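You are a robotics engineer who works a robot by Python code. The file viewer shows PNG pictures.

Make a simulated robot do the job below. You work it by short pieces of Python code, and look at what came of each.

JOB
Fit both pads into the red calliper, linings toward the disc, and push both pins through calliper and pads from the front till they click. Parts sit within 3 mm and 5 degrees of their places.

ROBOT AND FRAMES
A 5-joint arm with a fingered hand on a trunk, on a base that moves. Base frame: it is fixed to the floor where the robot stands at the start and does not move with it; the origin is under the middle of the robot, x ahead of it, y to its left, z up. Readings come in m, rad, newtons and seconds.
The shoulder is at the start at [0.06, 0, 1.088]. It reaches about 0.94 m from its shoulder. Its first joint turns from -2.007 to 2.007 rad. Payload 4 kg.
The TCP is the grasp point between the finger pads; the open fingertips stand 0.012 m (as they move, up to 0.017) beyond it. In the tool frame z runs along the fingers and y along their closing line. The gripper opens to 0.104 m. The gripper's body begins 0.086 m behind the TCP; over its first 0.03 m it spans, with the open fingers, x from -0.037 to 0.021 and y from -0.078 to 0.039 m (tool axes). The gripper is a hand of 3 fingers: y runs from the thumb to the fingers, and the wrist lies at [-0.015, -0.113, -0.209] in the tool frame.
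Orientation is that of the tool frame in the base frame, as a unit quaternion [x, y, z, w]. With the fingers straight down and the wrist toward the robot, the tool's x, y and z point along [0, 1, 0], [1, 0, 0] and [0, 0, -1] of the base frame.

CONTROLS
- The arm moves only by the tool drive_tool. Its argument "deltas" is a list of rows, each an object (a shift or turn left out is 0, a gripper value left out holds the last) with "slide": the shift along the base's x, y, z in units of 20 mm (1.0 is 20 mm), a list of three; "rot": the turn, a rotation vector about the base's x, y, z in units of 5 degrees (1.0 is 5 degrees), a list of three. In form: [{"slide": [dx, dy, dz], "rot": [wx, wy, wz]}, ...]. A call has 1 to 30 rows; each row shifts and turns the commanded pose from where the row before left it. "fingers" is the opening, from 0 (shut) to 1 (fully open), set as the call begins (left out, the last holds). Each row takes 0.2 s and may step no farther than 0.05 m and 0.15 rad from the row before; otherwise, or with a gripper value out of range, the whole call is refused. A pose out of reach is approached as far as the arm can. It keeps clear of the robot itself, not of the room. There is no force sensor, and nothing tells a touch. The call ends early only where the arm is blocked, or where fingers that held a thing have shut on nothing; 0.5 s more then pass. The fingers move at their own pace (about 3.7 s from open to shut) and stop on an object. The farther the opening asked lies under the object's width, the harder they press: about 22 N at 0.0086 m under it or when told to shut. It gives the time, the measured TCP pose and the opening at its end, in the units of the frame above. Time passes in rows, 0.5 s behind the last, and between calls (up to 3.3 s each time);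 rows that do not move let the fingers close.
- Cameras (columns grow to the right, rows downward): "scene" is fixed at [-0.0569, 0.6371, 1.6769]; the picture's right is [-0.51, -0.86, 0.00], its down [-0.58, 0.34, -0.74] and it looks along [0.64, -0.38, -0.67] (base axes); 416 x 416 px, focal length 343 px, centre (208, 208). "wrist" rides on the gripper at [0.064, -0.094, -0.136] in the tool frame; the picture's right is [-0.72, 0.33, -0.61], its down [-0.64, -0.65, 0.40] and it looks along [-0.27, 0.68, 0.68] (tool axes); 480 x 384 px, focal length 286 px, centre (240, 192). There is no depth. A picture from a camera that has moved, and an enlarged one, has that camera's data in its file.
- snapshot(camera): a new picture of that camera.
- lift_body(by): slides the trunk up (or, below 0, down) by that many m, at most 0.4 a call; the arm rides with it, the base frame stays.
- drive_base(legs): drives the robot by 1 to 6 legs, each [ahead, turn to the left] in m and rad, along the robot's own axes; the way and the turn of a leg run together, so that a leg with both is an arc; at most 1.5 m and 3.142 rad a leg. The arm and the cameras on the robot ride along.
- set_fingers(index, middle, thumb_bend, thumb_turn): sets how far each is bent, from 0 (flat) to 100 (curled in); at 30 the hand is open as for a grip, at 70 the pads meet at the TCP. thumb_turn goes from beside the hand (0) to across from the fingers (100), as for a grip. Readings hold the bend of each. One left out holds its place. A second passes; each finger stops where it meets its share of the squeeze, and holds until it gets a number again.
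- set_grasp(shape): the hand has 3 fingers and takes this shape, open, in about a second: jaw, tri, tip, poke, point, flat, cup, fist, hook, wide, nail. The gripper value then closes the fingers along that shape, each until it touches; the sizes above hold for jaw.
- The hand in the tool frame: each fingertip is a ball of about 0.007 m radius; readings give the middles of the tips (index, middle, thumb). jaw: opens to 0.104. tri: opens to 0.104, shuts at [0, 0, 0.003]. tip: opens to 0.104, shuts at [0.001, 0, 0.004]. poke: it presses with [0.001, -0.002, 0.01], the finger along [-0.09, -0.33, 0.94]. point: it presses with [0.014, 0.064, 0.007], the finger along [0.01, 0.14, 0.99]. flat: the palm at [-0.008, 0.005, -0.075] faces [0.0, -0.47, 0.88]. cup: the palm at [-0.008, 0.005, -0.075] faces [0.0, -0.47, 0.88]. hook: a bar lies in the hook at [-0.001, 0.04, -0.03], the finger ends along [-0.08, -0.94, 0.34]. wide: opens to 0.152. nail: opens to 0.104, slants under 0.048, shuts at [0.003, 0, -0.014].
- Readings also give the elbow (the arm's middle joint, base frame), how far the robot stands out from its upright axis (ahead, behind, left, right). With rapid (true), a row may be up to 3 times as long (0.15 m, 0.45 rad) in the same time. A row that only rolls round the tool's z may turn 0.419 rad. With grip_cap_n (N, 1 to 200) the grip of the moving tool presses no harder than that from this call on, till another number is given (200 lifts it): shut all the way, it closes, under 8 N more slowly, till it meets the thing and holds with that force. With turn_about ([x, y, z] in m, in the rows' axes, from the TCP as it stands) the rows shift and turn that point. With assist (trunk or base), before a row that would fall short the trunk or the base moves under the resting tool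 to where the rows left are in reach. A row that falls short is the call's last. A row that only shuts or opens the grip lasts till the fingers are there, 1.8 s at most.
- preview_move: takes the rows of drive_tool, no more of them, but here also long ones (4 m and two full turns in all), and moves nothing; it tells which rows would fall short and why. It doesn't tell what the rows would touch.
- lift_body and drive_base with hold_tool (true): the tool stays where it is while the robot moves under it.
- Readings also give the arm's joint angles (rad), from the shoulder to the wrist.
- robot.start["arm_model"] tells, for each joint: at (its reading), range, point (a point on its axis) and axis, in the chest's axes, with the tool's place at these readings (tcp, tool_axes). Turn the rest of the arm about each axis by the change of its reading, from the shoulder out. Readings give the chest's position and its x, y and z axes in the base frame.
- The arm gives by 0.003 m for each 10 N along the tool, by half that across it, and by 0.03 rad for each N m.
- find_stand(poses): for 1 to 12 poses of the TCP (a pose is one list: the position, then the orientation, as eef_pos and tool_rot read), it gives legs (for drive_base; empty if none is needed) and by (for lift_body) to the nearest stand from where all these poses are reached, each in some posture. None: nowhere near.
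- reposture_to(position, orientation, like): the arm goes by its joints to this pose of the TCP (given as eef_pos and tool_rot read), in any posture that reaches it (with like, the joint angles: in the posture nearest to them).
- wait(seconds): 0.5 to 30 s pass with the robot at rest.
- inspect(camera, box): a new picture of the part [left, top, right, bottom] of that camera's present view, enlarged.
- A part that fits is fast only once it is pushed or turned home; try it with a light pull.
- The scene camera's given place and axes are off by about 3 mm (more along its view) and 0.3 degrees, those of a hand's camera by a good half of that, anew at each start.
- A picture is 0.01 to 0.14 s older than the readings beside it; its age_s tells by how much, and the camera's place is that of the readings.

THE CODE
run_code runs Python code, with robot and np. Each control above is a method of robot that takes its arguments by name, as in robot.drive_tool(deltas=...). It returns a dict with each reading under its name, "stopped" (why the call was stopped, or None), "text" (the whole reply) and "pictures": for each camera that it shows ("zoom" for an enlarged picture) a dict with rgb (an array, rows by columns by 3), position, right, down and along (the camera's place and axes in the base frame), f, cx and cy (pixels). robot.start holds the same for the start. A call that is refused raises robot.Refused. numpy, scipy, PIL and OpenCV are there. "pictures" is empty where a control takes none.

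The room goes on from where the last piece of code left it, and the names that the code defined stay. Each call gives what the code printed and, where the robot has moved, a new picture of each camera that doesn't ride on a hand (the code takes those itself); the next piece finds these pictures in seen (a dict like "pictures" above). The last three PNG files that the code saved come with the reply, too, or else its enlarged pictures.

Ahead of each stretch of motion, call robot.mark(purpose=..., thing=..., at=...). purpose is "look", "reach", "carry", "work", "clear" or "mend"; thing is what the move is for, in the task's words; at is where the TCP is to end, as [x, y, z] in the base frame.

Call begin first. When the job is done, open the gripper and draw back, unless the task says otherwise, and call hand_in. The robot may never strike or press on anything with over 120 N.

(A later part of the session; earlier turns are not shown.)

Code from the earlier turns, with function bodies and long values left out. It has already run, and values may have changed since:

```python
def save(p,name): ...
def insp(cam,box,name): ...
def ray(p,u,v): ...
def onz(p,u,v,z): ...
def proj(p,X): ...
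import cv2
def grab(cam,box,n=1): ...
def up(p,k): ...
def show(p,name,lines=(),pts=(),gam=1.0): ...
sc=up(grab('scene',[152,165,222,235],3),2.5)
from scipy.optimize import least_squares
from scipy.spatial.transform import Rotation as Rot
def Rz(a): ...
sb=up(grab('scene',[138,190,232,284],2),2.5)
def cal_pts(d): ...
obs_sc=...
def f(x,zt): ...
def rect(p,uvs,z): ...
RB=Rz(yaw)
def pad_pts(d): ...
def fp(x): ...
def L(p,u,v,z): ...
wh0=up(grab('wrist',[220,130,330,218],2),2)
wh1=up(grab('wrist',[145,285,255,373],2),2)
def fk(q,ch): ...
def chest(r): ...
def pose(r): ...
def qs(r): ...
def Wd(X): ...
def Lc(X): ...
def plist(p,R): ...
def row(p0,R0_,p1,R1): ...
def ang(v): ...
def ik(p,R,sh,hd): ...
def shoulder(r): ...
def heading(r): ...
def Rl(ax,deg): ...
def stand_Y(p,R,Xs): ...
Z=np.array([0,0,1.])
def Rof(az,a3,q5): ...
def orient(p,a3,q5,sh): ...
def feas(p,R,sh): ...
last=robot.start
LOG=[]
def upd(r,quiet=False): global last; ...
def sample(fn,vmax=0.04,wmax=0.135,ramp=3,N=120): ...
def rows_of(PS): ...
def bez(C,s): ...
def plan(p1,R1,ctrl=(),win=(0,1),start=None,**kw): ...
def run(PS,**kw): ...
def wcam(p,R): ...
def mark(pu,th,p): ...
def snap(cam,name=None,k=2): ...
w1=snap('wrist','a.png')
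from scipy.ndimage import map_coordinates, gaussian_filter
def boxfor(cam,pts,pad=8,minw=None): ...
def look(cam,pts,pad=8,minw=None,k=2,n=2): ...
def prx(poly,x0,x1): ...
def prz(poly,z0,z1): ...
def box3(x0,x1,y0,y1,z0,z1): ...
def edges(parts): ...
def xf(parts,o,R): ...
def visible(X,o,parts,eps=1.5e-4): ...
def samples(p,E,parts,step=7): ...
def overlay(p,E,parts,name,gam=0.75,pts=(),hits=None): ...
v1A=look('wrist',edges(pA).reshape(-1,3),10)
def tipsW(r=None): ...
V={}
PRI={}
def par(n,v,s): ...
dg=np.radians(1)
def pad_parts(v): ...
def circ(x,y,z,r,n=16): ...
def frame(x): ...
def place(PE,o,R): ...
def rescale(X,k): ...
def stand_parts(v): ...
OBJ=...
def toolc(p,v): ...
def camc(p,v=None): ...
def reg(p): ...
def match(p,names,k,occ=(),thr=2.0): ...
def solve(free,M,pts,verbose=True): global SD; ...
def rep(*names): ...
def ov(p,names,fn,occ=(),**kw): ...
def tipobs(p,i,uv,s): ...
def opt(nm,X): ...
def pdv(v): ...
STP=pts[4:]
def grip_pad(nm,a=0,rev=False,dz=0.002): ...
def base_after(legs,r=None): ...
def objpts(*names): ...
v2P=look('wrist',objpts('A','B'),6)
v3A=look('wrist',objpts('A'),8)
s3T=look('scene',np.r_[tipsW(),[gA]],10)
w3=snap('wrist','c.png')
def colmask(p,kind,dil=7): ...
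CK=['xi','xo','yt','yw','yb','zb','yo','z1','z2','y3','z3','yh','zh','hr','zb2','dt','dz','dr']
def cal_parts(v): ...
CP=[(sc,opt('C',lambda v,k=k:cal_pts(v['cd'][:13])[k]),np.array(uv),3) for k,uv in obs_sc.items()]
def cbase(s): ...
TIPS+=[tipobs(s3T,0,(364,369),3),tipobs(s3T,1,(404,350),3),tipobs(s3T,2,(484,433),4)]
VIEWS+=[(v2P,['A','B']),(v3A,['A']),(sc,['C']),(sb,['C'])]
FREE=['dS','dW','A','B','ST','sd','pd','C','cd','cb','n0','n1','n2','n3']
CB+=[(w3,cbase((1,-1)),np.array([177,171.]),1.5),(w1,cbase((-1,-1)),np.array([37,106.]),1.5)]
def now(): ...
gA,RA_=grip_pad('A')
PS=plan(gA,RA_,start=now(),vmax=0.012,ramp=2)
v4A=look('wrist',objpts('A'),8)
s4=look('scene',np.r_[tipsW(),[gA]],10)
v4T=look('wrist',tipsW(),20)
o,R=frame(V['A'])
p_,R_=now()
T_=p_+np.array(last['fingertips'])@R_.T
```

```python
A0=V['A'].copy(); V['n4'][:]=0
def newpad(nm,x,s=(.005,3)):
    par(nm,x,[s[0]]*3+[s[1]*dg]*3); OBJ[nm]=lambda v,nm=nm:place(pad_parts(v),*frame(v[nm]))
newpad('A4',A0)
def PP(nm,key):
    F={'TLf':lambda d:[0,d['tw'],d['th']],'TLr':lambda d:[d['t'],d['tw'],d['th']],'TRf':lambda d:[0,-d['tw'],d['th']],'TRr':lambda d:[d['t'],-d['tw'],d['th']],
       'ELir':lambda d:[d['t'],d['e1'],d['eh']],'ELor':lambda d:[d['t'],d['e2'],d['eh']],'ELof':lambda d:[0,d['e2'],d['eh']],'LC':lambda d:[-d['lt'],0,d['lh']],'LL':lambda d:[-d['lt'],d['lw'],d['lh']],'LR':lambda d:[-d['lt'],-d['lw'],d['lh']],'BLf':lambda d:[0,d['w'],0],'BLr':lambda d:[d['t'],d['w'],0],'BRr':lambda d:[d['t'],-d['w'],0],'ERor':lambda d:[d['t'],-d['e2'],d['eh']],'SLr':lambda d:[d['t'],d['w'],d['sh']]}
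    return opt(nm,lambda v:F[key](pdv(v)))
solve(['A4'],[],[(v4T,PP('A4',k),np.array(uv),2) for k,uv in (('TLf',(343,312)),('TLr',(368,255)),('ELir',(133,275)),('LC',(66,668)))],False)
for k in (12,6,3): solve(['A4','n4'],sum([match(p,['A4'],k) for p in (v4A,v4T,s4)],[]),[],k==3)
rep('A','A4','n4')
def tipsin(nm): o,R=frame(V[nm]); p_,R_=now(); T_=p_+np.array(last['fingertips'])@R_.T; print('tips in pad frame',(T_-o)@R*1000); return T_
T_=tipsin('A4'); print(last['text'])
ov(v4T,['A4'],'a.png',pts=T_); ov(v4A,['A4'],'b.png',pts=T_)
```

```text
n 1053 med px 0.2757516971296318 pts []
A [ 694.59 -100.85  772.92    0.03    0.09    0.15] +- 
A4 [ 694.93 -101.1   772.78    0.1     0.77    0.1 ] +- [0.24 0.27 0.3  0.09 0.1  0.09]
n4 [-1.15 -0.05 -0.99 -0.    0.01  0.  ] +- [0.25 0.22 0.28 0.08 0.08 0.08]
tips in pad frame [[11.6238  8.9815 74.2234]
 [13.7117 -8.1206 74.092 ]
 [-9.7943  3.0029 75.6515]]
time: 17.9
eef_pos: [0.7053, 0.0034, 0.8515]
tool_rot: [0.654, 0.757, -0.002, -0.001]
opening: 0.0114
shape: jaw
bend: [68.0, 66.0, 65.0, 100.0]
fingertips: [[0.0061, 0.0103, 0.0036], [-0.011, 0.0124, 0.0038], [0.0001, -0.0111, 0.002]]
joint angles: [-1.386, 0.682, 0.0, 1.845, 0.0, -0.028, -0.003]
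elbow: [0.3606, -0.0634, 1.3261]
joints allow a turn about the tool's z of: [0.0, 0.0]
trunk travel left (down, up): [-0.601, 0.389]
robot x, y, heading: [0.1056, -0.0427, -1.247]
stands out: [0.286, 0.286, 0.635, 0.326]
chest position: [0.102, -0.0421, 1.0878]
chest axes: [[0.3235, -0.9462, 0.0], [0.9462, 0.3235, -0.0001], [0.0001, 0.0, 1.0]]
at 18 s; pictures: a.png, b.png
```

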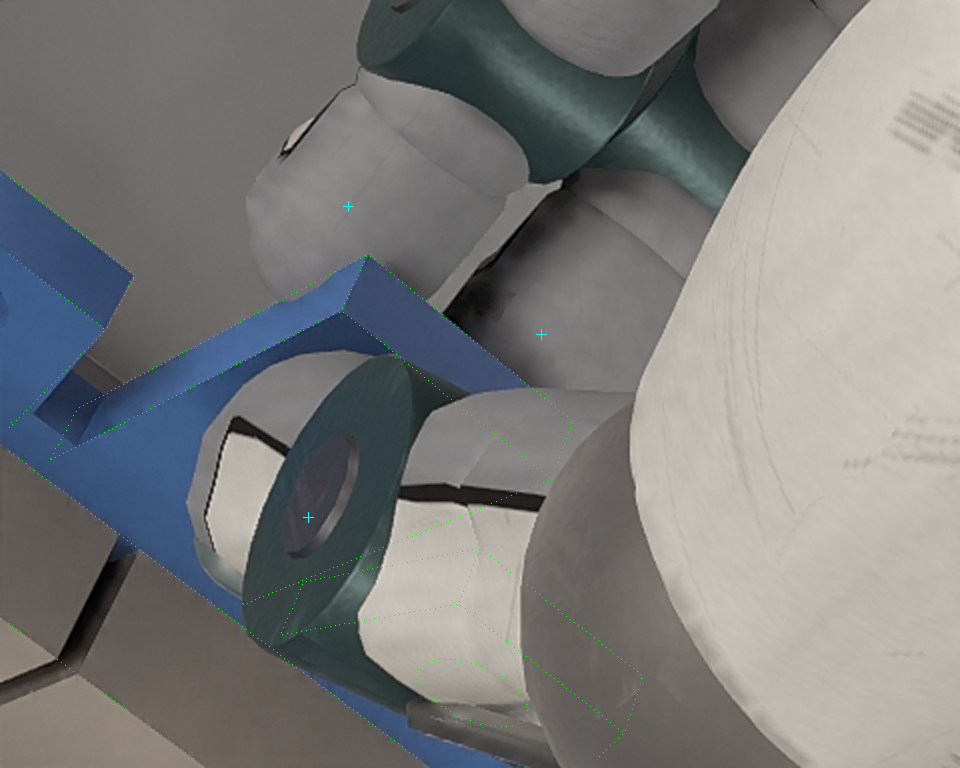

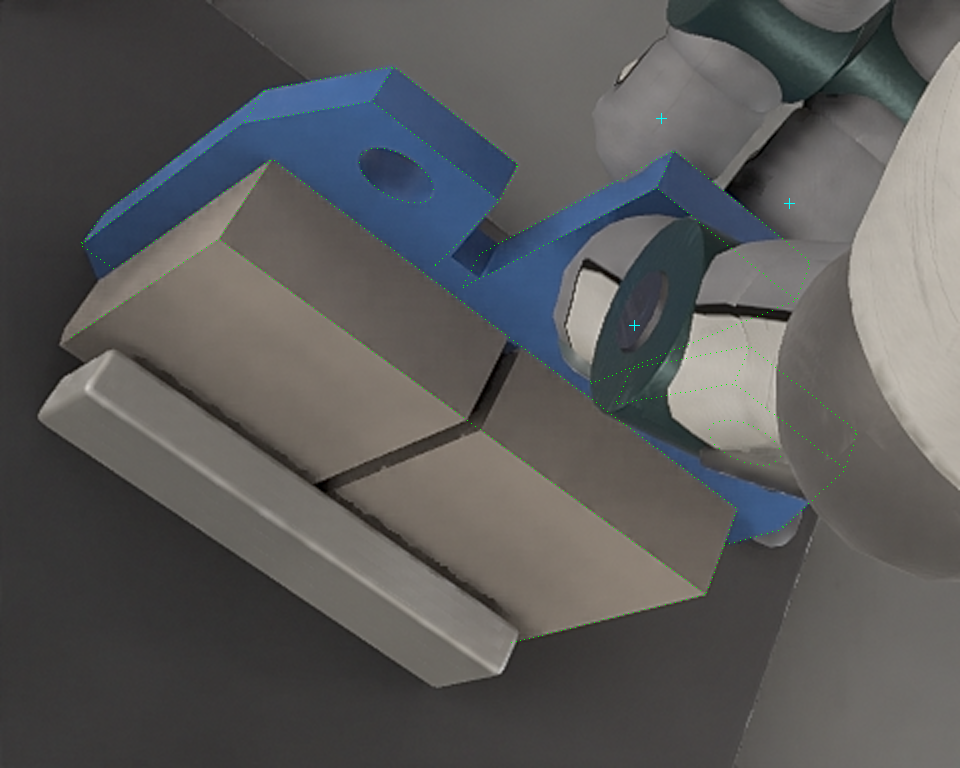

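```python
r=upd(robot.drive_tool(deltas=[{}],fingers=0)); print(r['fingertips'],r['bend'])
def measure_pad(nm,x0,ks=(20,12,6,3),show_=True):
    newpad(nm,x0); a=look('wrist',objpts(nm),8); b=look('scene',objpts(nm),8); reg(a); n='n%d'%a['id']
    for k in ks: solve([nm,n],match(a,[nm],k)+match(b,[nm],max(3,k/2)),[],k==3)
    rep(nm,n); T_=tipsin(nm)
    if show_: ov(a,[nm],'a.png',pts=T_); ov(b,[nm],'b.png',pts=T_)
    return a,b
v5,s5=measure_pad('A5',V['A4'])
```

```text
t 19.6 stopped None TCP loc [ 0.6983 -0.0983  0.8517] open 0.0005 q [-1.386  0.681  1.847 -0.03  -0.003] sh [ 0.1061 -0.1153  1.0879] hd -79.75
[[0.0068, -0.0024, 0.0012], [-0.0081, 0.0092, 0.0048], [-0.0043, -0.003, 0.0003]] [73.0, 67.0, 72.0, 100.0]
n 339 med px 0.756724490366857 pts []
A5 [ 696.02 -103.31  774.48   -1.73   -0.42   -0.89] +- [0.29 0.34 0.43 0.19 0.22 0.17]
n5 [-0.02 -0.33  0.25 -0.01  0.01 -0.  ] +- [0.26 0.26 0.31 0.08 0.08 0.08]
tips in pad frame [[ 0.2161  9.1374 76.5803]
 [12.0454 -5.4417 72.4517]
 [-0.1783 -1.9928 77.165 ]]
at 20 s; pictures: scene, a.png, b.png
```

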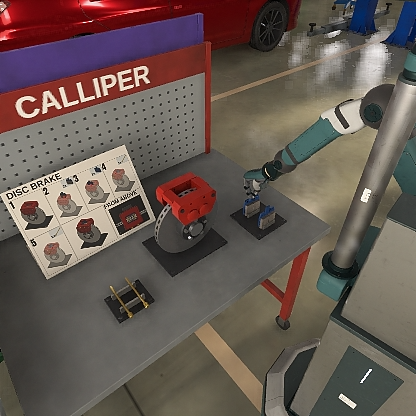

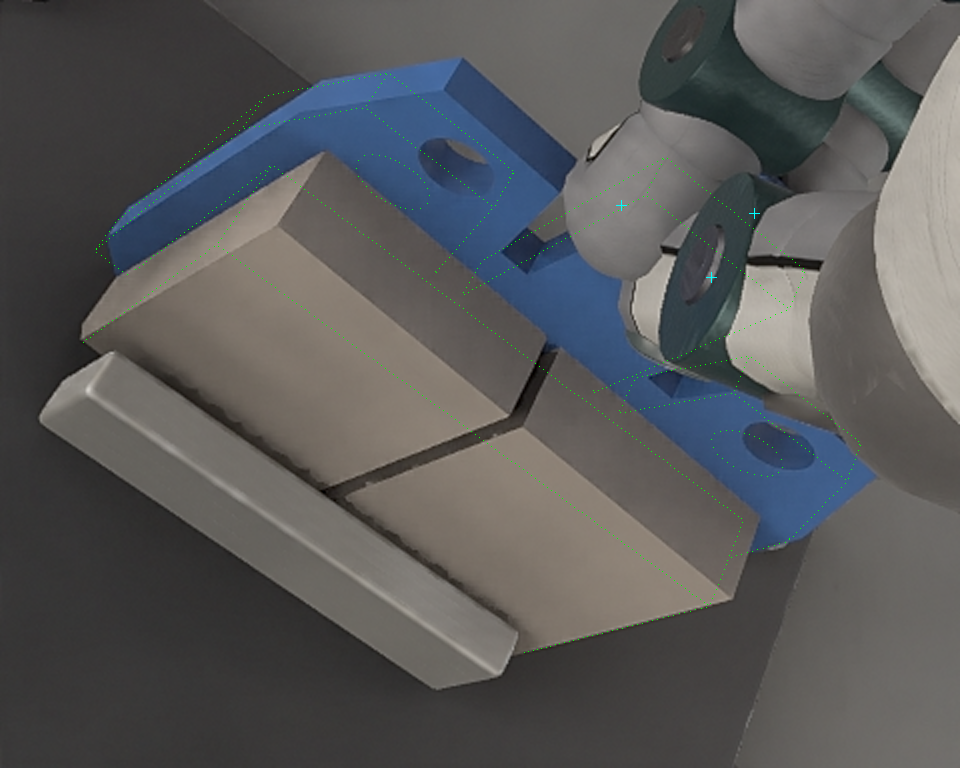

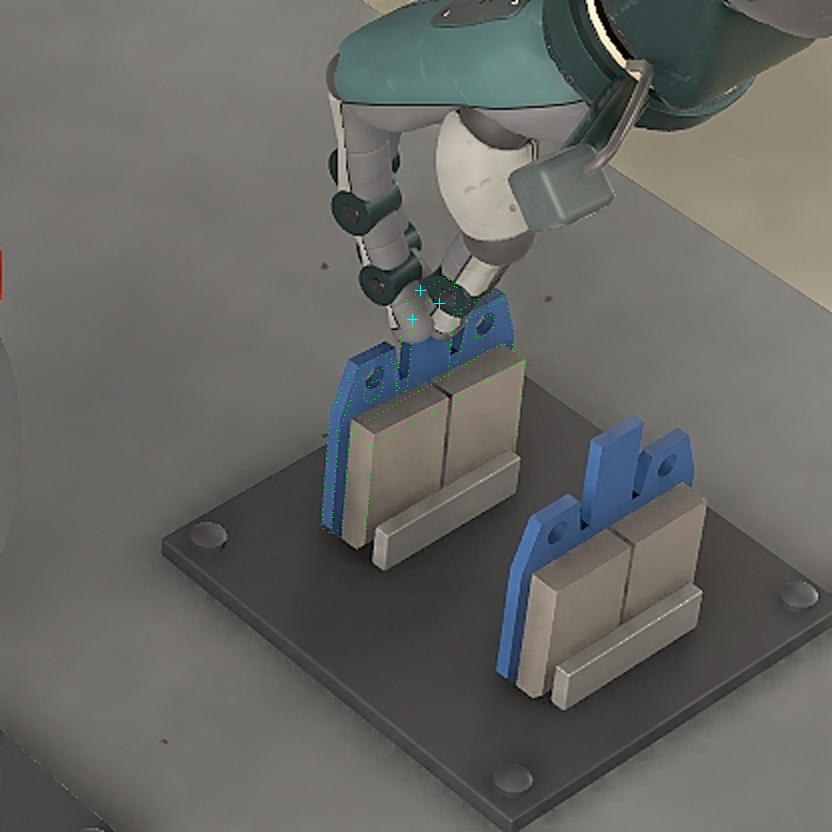

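```python
newpad('A5',V['A4'],(.01,10)); V['n5'][:]=0
solve(['A5'],[],[(v5,PP('A5',k),np.array(uv),2) for k,uv in (('ELor',(462,57)),('ELof',(442,90)),('LL',(275,227)),('LR',(731,598)),('BLf',(108,233)),('LC',(516,421)))],False)
for k in (12,6,3): solve(['A5','n5'],sum([match(p,['A5'],k) for p in (v5,s5)],[]),[],k==3)
rep('A5','n5'); T_=tipsin('A5'); v5T=look('wrist',tipsW(),20)
ov(v5,['A5'],'a.png',pts=T_); ov(v5T,['A5'],'b.png',pts=T_)
```

```text
n 746 med px 0.28919705659477435 pts []
A5 [ 694.86 -102.25  774.43    3.04    3.99   -1.24] +- [0.26 0.29 0.3  0.12 0.14 0.11]
n5 [-0.92  0.05 -0.87  0.    0.01  0.01] +- [0.25 0.22 0.28 0.08 0.08 0.08]
tips in pad frame [[-5.3466 14.7989 74.3356]
 [ 6.8012  0.0335 72.3492]
 [-5.7597  3.7511 75.8039]]
at 20 s; pictures: a.png, b.png
```

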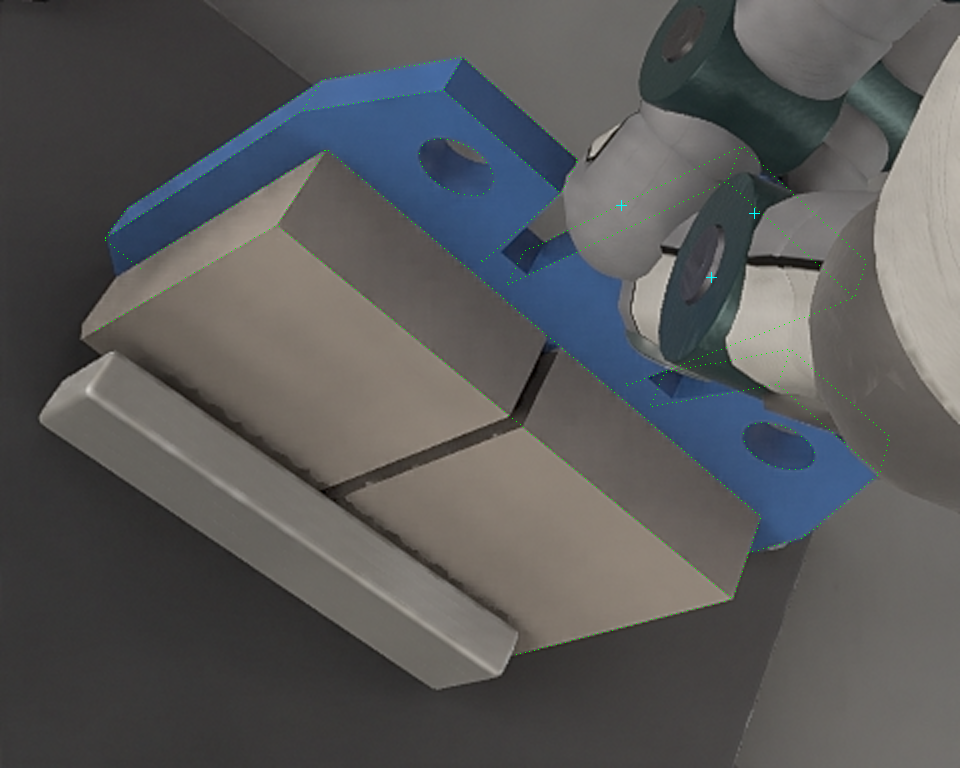

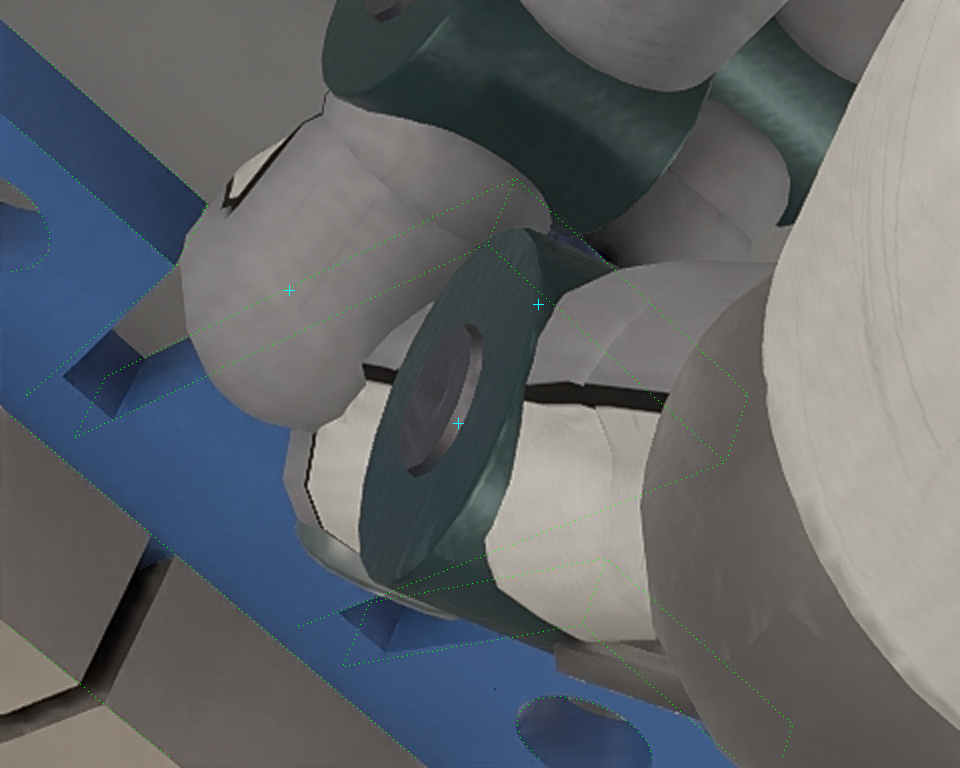

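```python
p_,R_=now(); mark('mend','rear pad',p_+0.025*Z)
PS=plan(p_+0.025*Z,RA_,start=now(),vmax=0.012,ramp=2); run([PS[0]]*5+PS,fingers=0.4); print(last['fingertips'])
s6=look('scene',objpts('A'),8); ov(s6,['A'],'a.png')
```

```text
plan rows 4 orientation miss deg(local) [0.0002 0.     0.0001] joint margin [0.5595 0.9416 0.7187 1.9799 3.001 ] Dmax 0.479
t 22.8 stopped None TCP loc [ 0.6987 -0.0988  0.8764] open 0.0411 q [-1.386  0.628  1.847  0.024 -0.003] sh [ 0.106  -0.1153  1.0879] hd -79.75
  err mm(local) [ 1.2366 -0.6385  0.5669] deg [-0.0979  0.1582 -0.0978]
[[0.0068, 0.0279, 0.0041], [-0.0113, 0.0279, 0.0042], [-0.0003, -0.0286, 0.0029]]
at 23 s; pictures: scene, a.png
```

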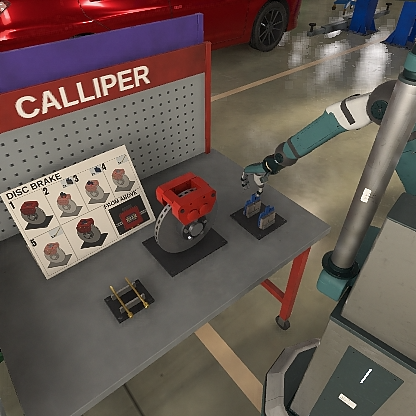

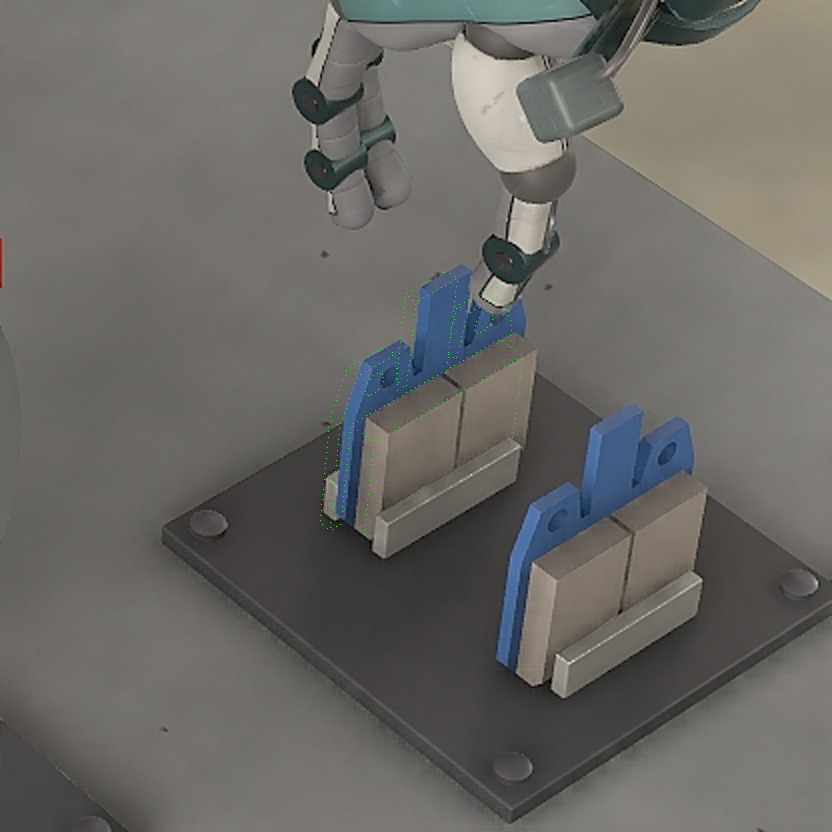

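```python
r=upd(robot.set_grasp(shape='tip')); print(r['fingertips'],r['bend'])
x=V['A'].copy(); x[1]-=0.0055
v7,s7=measure_pad('A7',x); snap('wrist','c.png');
```

```text
t 23.7 stopped None TCP loc [ 0.6988 -0.0988  0.8764] open 0.1025 q [-1.386  0.628  1.845  0.024 -0.003] sh [ 0.1061 -0.1153  1.0879] hd -79.75
[[0.0008, 0.0577, 0.003], [-0.0088, -0.0043, -0.0419], [0.0, -0.0579, 0.0028]] [30.0, 90.0, 31.0, 97.0]
n 758 med px 0.21442081259440468 pts []
A7 [ 693.86 -106.71  773.41   -0.03    0.03    0.15] +- [0.25 0.28 0.32 0.11 0.12 0.1 ]
n7 [-0.44 -0.64  0.08 -0.02  0.02 -0.  ] +- [0.25 0.23 0.28 0.08 0.08 0.08]
tips in pad frame [[ 62.0151   7.9625  99.8255]
 [  0.1882  -1.4939 144.9938]
 [-53.5842   7.3556 100.5112]]
at 24 s; pictures: scene, a.png, b.png, c.png
```

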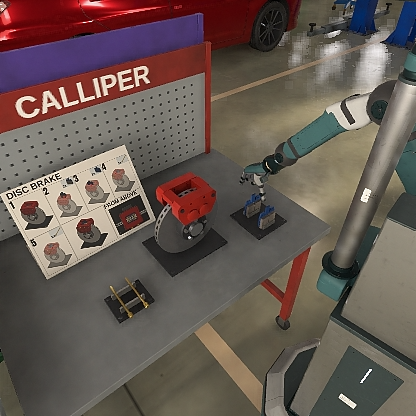

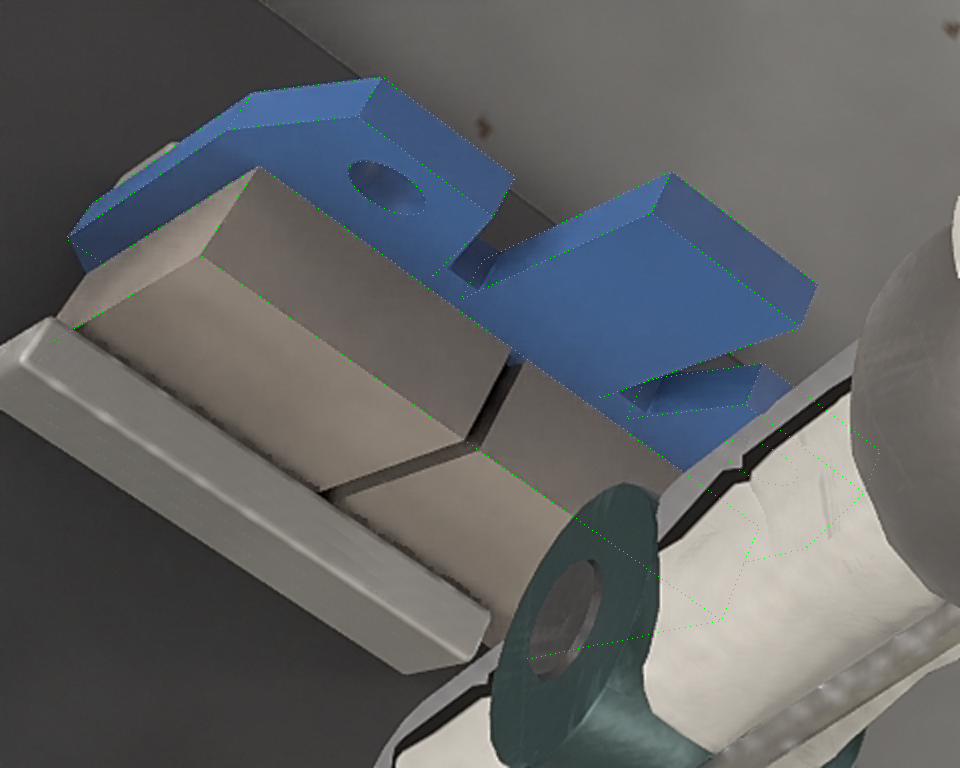

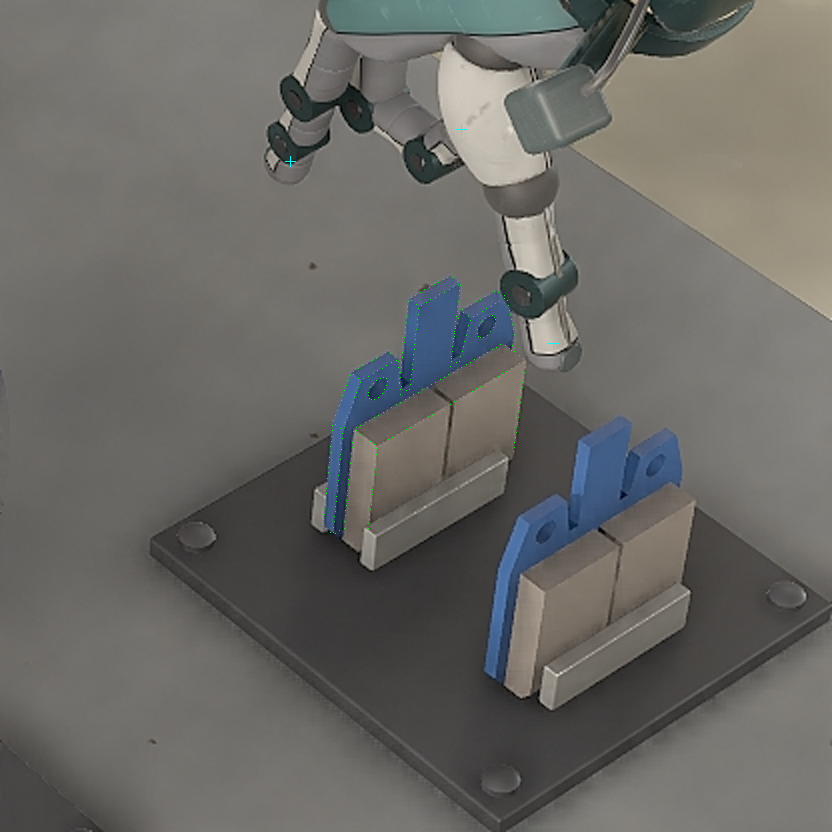

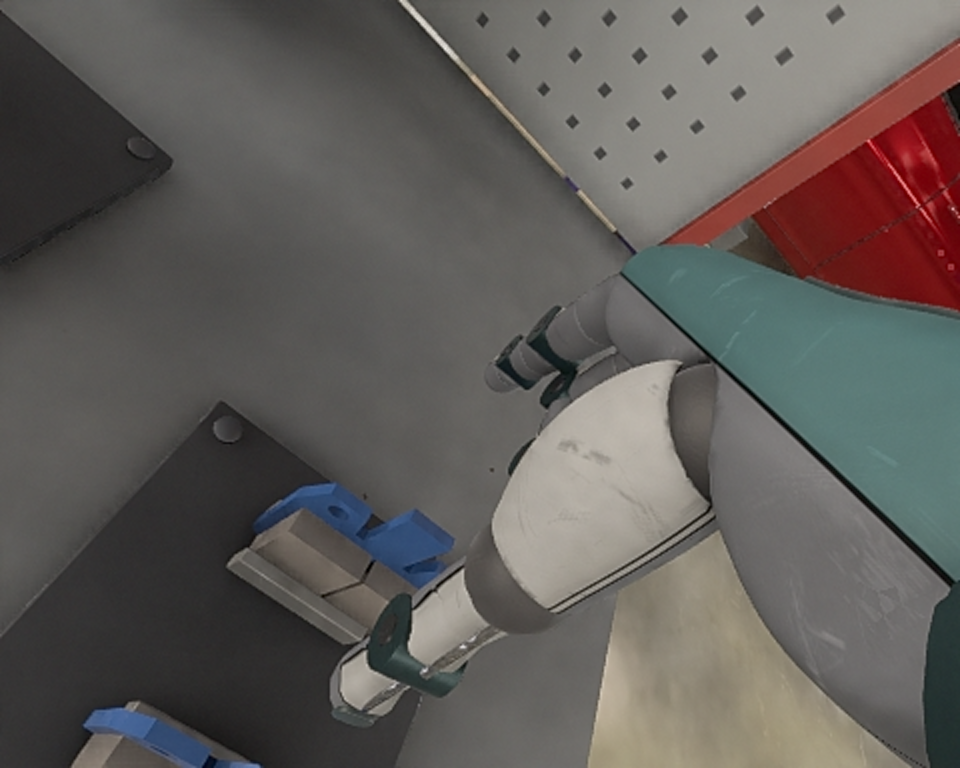

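```python
def grip_pad(nm,a=0,rev=False,dz=0.0062):
    o,R=frame(V[nm]); d=pdv(V); Rt=np.array([[0,1,0],[1,0,0],[0,0,-1.]]).T
    if rev: Rt=Rz(np.pi)@Rt
    Rt=R@Rot.from_rotvec([a*dg,0,0]).as_matrix()@Rt
    return o+R@[d['t']/2,0,d['th']-dz]-Rt@[0.0005,0.0008,0.0032],Rt
def grip_here(nm,rev=False,**kw):
    a=least_squares(lambda x:[ik(*grip_pad(nm,x[0],rev,**kw),shoulder(last),0)[1]*50],[0.]).x[0]; print('tilt',a); return grip_pad(nm,a,rev,**kw)
gA,RA_=grip_here('A7'); mark('reach','rear pad',gA)
PS=plan(gA,RA_,start=now(),vmax=0.0022,ramp=2); run(PS,fingers=0.19); print(last['fingertips'],last['bend'])
v8,s8=measure_pad('A8',V['A7'])
```

```text
tilt -0.5414317286581275
plan rows 14 orientation miss deg(local) [-0. -0. -0.] joint margin [0.5616 0.9425 0.7131 1.9748 2.9852] Dmax 0.48
t 26.8 stopped None TCP loc [ 0.6965 -0.1063  0.8526] open 0.0194 q [-1.374  0.675  1.857 -0.038 -0.016] sh [ 0.1061 -0.1153  1.0879] hd -79.75
  err mm(local) [1.0367 0.8765 1.3876] deg [ 0.0029 -0.0679 -0.0952]
[[-0.0007, 0.0168, 0.004], [-0.0097, -0.0042, -0.047], [0.0008, -0.0176, 0.0028]] [62.0, 93.0, 63.0, 100.0]
n 719 med px 0.31796076819490693 pts []
A8 [ 694.44 -107.52  772.75    0.07    0.19    0.18] +- [0.25 0.28 0.32 0.11 0.14 0.1 ]
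n8 [-0.66  0.49 -0.93  0.01  0.   -0.01] +- [0.25 0.23 0.28 0.08 0.08 0.08]
tips in pad frame [[ 17.998    1.1545  74.9935]
 [ -3.2222  -7.2408 126.0055]
 [-16.4027   2.7485  76.0422]]
at 27 s; pictures: scene, a.png, b.png
```

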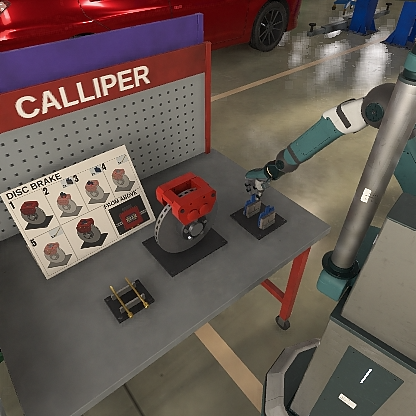

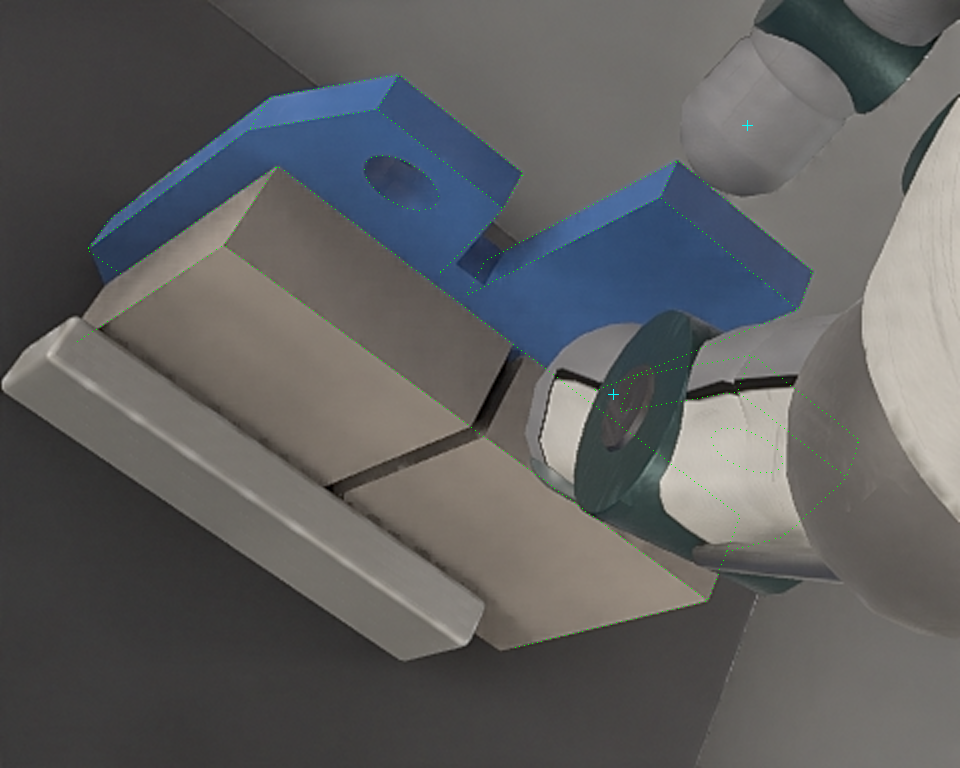

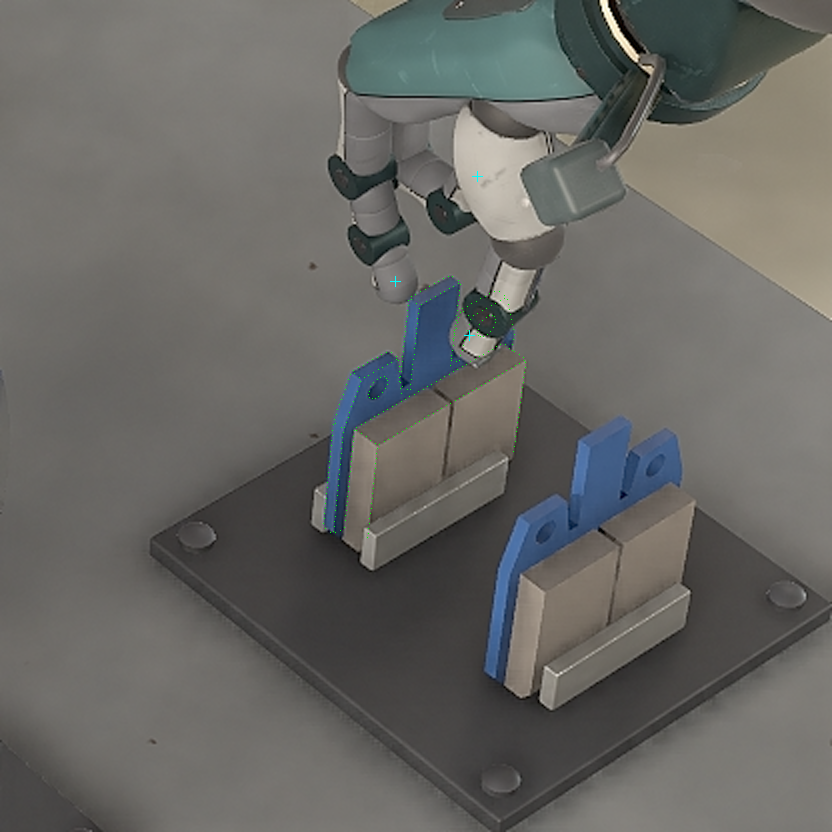

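```python
p_,R_=now(); PS=plan(p_+Wd([0.0004,-0.0015,-0.0011]),R_,start=now(),ramp=1)
run(PS+[PS[-1]]*5,fingers=0,grip_cap_n=7); print(last['fingertips'],last['bend'])
v9,s9=measure_pad('A9',V['A8'])
```

```text
plan rows 1 orientation miss deg(local) [ 0.0347 -0.0004  0.0243] joint margin [0.5715 0.99   0.7137 1.9732 2.9868] Dmax 0.478
t 28.5 stopped None TCP loc [ 0.6961 -0.1077  0.8505] open 0.0001 q [-1.372  0.679  1.855 -0.04  -0.017] sh [ 0.1061 -0.1153  1.0879] hd -79.75
  err mm(local) [-0.1283 -0.5498 -0.0668] deg [ 0.0259 -0.0863 -0.0162]
[[0.0022, 0.0073, 0.005], [-0.0083, -0.0041, -0.0529], [-0.0006, -0.0088, 0.0026]] [68.0, 96.0, 70.0, 100.0]
n 765 med px 0.2877214355350208 pts []
A9 [ 694.59 -107.62  772.88   -0.04    0.03    0.19] +- [0.25 0.28 0.3  0.1  0.13 0.1 ]
n9 [-1.27  0.24 -1.3   0.01  0.01 -0.01] +- [0.25 0.23 0.28 0.08 0.08 0.08]
tips in pad frame [[  7.6129   2.4194  71.3214]
 [ -3.9573  -7.5983 129.2731]
 [ -8.5002  -0.3198  73.7032]]
at 28 s; pictures: scene, a.png, b.png
```

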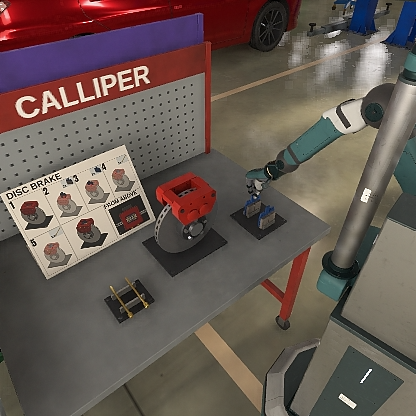

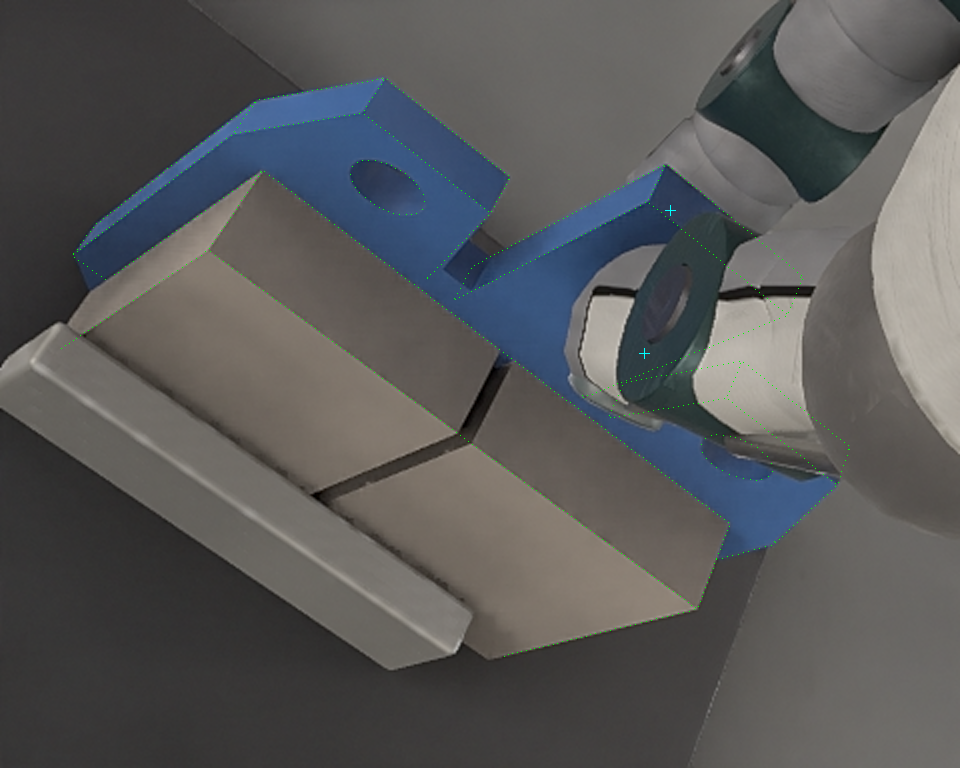

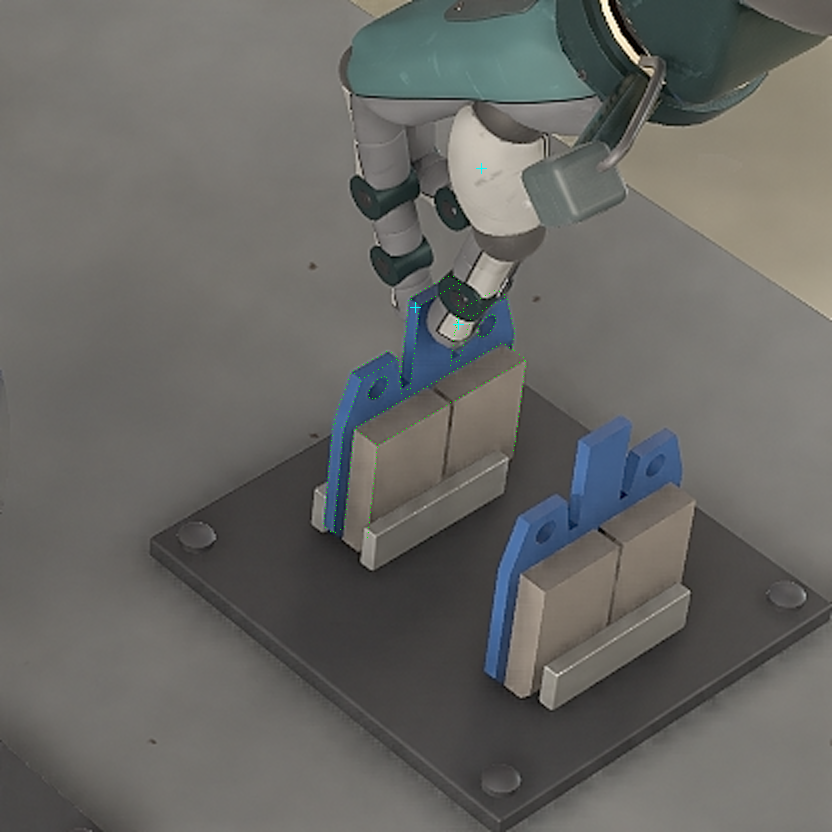

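```python
def inhand(nm,pR=None):
    o,R=frame(V[nm]); p_,R_=pR or now(); return R_.T@(o-p_),R_.T@R
def x_of(o,R): return np.r_[RB.T@o,Rot.from_matrix(RB.T@R).as_rotvec()]
def predict(H): p_,R_=now(); return x_of(p_+R_@H[0],R_@H[1])
H9=inhand('A9'); mark('carry','rear pad',Wd([0.728,0.189,1.042]))
p_,R_=now(); PS=plan(p_+0.024*Z,R_,start=now(),vmax=0.008,ramp=2); run(PS); print(last['fingertips'],last['bend'])
v10,s10=measure_pad('A10',predict(H9)); H10=inhand('A10'); print(H9[0],H10[0])
```

```text
plan rows 5 orientation miss deg(local) [-0.0215  0.0002 -0.0151] joint margin [0.5742 0.9411 0.706  1.9657 2.9873] Dmax 0.476
t 30.0 stopped None TCP loc [ 0.6969 -0.1089  0.8734] open 0.0001 q [-1.37   0.628  1.857  0.009 -0.019] sh [ 0.1061 -0.1153  1.0879] hd -79.75
  err mm(local) [ 1.951  -1.6438  0.1985] deg [-0.0656  0.0743  0.0216]
[[0.0019, 0.0041, 0.0027], [-0.0094, -0.002, -0.0591], [0.0002, -0.0055, 0.0027]] [71.0, 100.0, 70.0, 100.0]
n 338 med px 0.6641196090728496 pts []
A10 [ 694.32 -107.88  798.36   -0.39    0.59    1.03] +- [0.32 0.32 0.47 0.22 0.23 0.16]
n10 [ 0.14 -0.05  0.14  0.01 -0.01 -0.  ] +- [0.27 0.27 0.32 0.08 0.08 0.08]
tips in pad frame [[  6.0358   0.1292  72.538 ]
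 [ -0.9397 -10.8697 134.2997]
 [ -3.5915  -1.4054  72.4366]]
[ 0.0003 -0.0005  0.0763] [ 0.0019 -0.0027  0.0752]
at 30 s; pictures: scene, a.png, b.png
```

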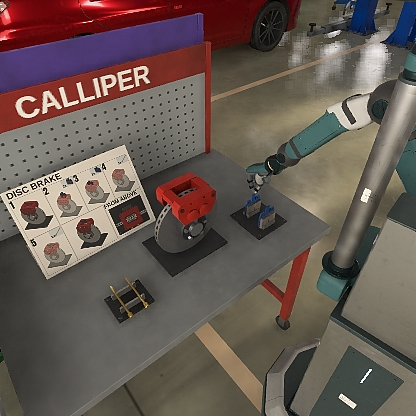

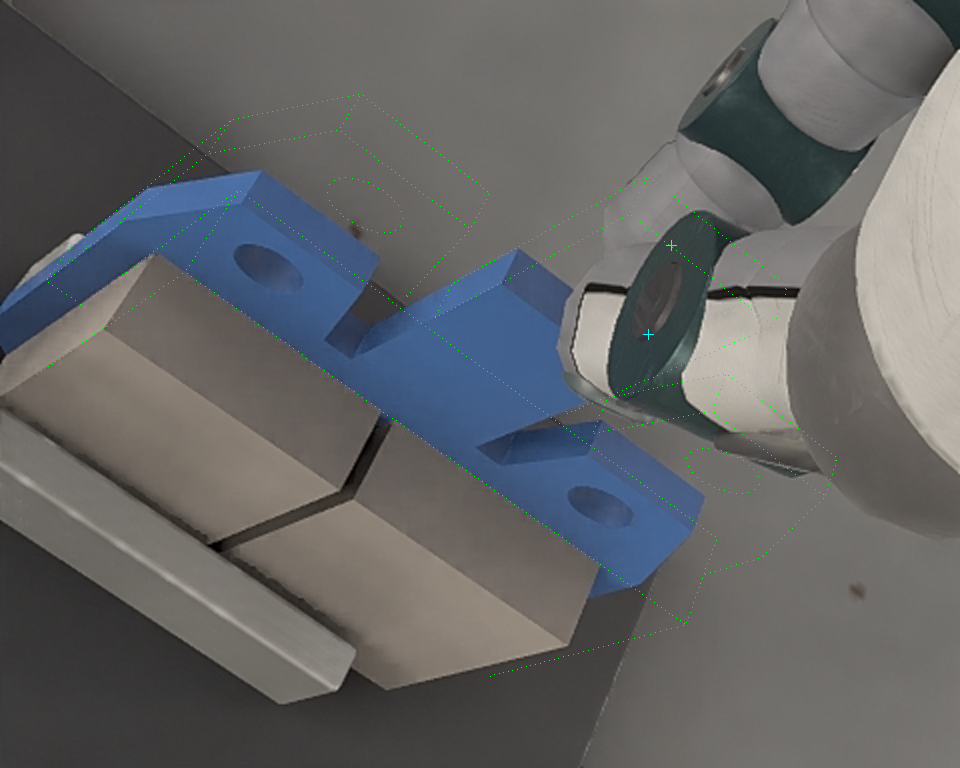

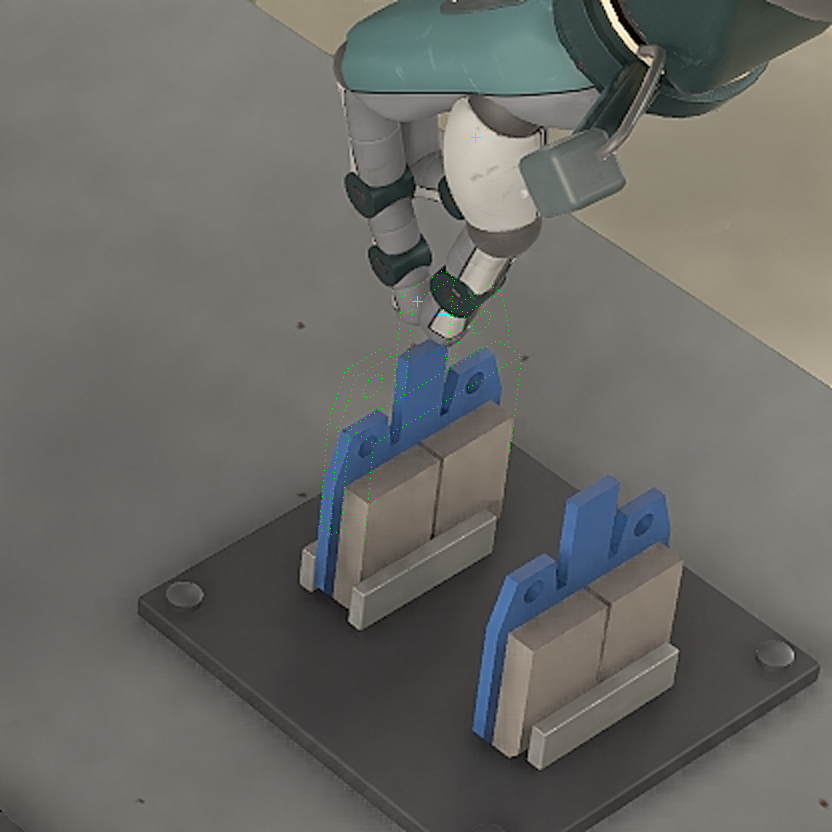

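```python
for n in ['n7','n8','n9','n10']: V[n][:]=0; PRI[n][1][:3]=.0007
V['A10']=V['A9'].copy(); PRI['A10']=(V['A9'].copy(),PRI['A10'][1])
for k in (20,12,6,3): solve(['A10','n10'],match(v10,['A10'],k)+match(s10,['A10'],max(3,k/2)),[],k==3)
rep('A10','n10')
V['A7']=V['A8'].copy()
for p in (v7,v8,v9):
    for k in (20,10,5): solve(['n%d'%p['id']],match(p,['A7'],k),[],False)
VIEWS+=[(v7,['A7']),(v8,['A7']),(v9,['A7']),(s7,['A7']),(v10,['A10']),(s10,['A10'])]
FREE+=['A7','A10','n7','n8','n9','n10']
TIPS+=[tipobs(v8,0,(745,131),10),tipobs(v8,2,(612,405),12),tipobs(wh0,0,(228,455),14),tipobs(wh0,1,(367,577),14),tipobs(wh1,2,(305,565),25),tipobs(s8,0,(394,281),3)]
for k in (5,3):
    M=sum([match(p,n,k) for p,n in VIEWS],[]); solve(FREE,M,STP+TIPS+CB,k==3)
rep(*FREE)
for p in (v8,v9):
    tp,tR=toolc(p,V); o,R=frame(V['A7']); print((tp+np.array([[.001,.007,.004],[0,-.008,.003]])@tR.T-o)@R*1000)
print(last['text']); print(LOG[-2]['text'])
```

```text
n 763 med px 0.19767975794146786 pts []
A10 [ 695.18 -108.45  772.58    0.04    0.04    1.21] +- [0.38 0.43 0.47 0.11 0.13 0.1 ]
n10 [-0.99 -0.3  -0.58 -0.    0.01 -0.01] +- [0.41 0.36 0.46 0.08 0.08 0.08]
n 7338 med px 0.22192722578636995 pts [-0.1 -0.1  0.5  0.5 -0.2 -0.4 -0.3 -0.4  0.6 -0.2 -0.6  0.   0.1  0.5 -0.4 -0.7 -0.4  0.5 -0.3 -1.7 -0.2 -0.2  0.2  0.2  0.   0.1  0.8  0.2  0.6
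  0.2  0.2  0.2 -0.2  0.6  0.5  0.1 -0.6 -0.2  0.1 -0.6 -0.1 -0.9  1.2  0.8  0.7  0.7  1.2 -0.6  0.3  0.5  0.3 -0.2 -0.3 -0.   0.1  0.2  0.1  0.1
 -0.1 -0.1]
dS [-0.43  1.95 -2.59 -0.05 -0.05  0.04] +- [1.83 1.85 1.53 0.04 0.04 0.1 ]
dW [-0.45 -0.97 -1.88 -0.11 -0.03  0.25] +- [0.5  0.5  0.59 0.09 0.08 0.09]
A [ 695.16 -101.15  773.79    0.04    0.07    0.1 ] +- [0.6  0.59 0.87 0.07 0.1  0.1 ]
B [ 615.27 -101.32  773.72    0.01   -0.07    0.13] +- [0.56 0.59 0.87 0.08 0.09 0.1 ]
ST [ 655.37 -101.17  767.35    0.      0.      0.13] +- [0.65 0.65 0.96 0.01 0.01 0.16]
sd [79.51 74.43] +- [0.29 0.28]
pd [ 4.62 38.07  9.05 80.6  62.61 12.19 15.98 32.04 44.67 10.51 33.08 33.11 42.69 42.65 24.05 54.65  4.11  1.96] +- [0.02 0.08 0.03 0.38 0.34 0.09 0.05 0.08 0.34 0.03 0.07 0.07 0.32 0.3  0.07 0.33 0.04 3.  ]
C [ 705.74  188.76 1027.85    0.     -0.      0.11] +- [1.33 1.   1.23 0.01 0.01 0.1 ]
cd [ 26.37  58.17  60.11  38.87  67.53  -2.36  70.15  -9.99 -43.48  50.01 -82.27  24.07 -10.     3.3  -22.67  10.14 -18.   120.28] +- [0.09 0.16 0.18 0.14 0.19 0.11 0.19 0.16 0.26 0.19 0.26 0.13 0.14 0.09 0.25 0.07 0.13 0.31]
cb [ 24.08  94.16 119.53] +- [1.27 0.66 0.77]
n0 [0.84 0.54 0.02 0.   0.   0.01] +- [0.67 0.75 0.67 0.08 0.08 0.08]
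n1 [ 0.77 -0.62  0.07 -0.04  0.01  0.  ] +- [0.44 0.41 0.44 0.06 0.06 0.05]
n2 [-0.19 -0.15  0.79  0.02 -0.02 -0.06] +- [0.45 0.43 0.46 0.07 0.06 0.06]
n3 [ 0.24  0.3   0.49 -0.02 -0.02  0.01] +- [0.41 0.36 0.44 0.07 0.07 0.06]
A7 [ 694.78 -107.46  773.88    0.      0.04    0.13] +- [0.57 0.57 0.83 0.11 0.14 0.11]
A10 [ 695.69 -108.67  773.5     0.06    0.02    1.17] +- [0.64 0.67 0.91 0.14 0.17 0.13]
n7 [ 0.54 -1.1   0.23 -0.03  0.    0.03] +- [0.35 0.33 0.38 0.06 0.07 0.06]
n8 [-0.35  0.77 -0.39  0.   -0.02 -0.01] +- [0.35 0.33 0.38 0.06 0.07 0.06]
n9 [-1.04  0.56 -0.74  0.02  0.01 -0.03] +- [0.34 0.33 0.37 0.06 0.07 0.06]
n10 [-0.44 -0.31 -0.1  -0.    0.   -0.  ] +- [0.47 0.44 0.51 0.08 0.08 0.08]
[[ 8.3995  2.9727 74.3274]
 [-6.6038  2.0068 75.3127]]
[[ 7.3746  1.3926 71.8916]
 [-7.6299  0.4295 72.8595]]
time: 30.0
eef_pos: [0.7053, -0.0072, 0.8734]
tool_rot: [0.654, 0.757, -0.003, 0.004]
opening: 0.0001
shape: tip
bend: [71.0, 100.0, 70.0, 100.0]
fingertips: [[0.0019, 0.0041, 0.0027], [-0.0094, -0.002, -0.0591], [0.0002, -0.0055, 0.0027]]
joint angles: [-1.37, 0.628, 0.0, 1.857, 0.0, 0.009, -0.019]
elbow: [0.3483, -0.0676, 1.343]
joints allow a turn about the tool's z of: [0.0, 0.0]
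trunk travel left (down, up): [-0.601, 0.389]
robot x, y, heading: [0.1056, -0.0427, -1.247]
stands out: [0.286, 0.286, 0.623, 0.326]
chest position: [0.1022, -0.042, 1.0878]
chest axes: [[0.3235, -0.9462, 0.0], [0.9462, 0.3235, -0.0003], [0.0003, 0.0001, 1.0]]
time: 28.5
eef_pos: [0.7044, -0.0061, 0.8505]
tool_rot: [0.654, 0.757, -0.002, 0.004]
opening: 0.0001
shape: tip
bend: [68.0, 96.0, 70.0, 100.0]
fingertips: [[0.0022, 0.0073, 0.005], [-0.0083, -0.0041, -0.0529], [-0.0006, -0.0088, 0.0026]]
joint angles: [-1.372, 0.679, 0.0, 1.855, 0.0, -0.04, -0.017]
elbow: [0.3615, -0.065, 1.3289]
joints allow a turn about the tool's z of: [0.0, 0.0]
trunk travel left (down, up): [-0.601, 0.389]
robot x, y, heading: [0.1056, -0.0427, -1.247]
stands out: [0.286, 0.286, 0.623, 0.326]
chest position: [0.1022, -0.042, 1.0878]
chest axes: [[0.3235, -0.9462, 0.0], [0.9462, 0.3235, -0.0002], [0.0002, 0.0, 1.0]]
at 30 s; pictures: none, as the robot has not moved
```

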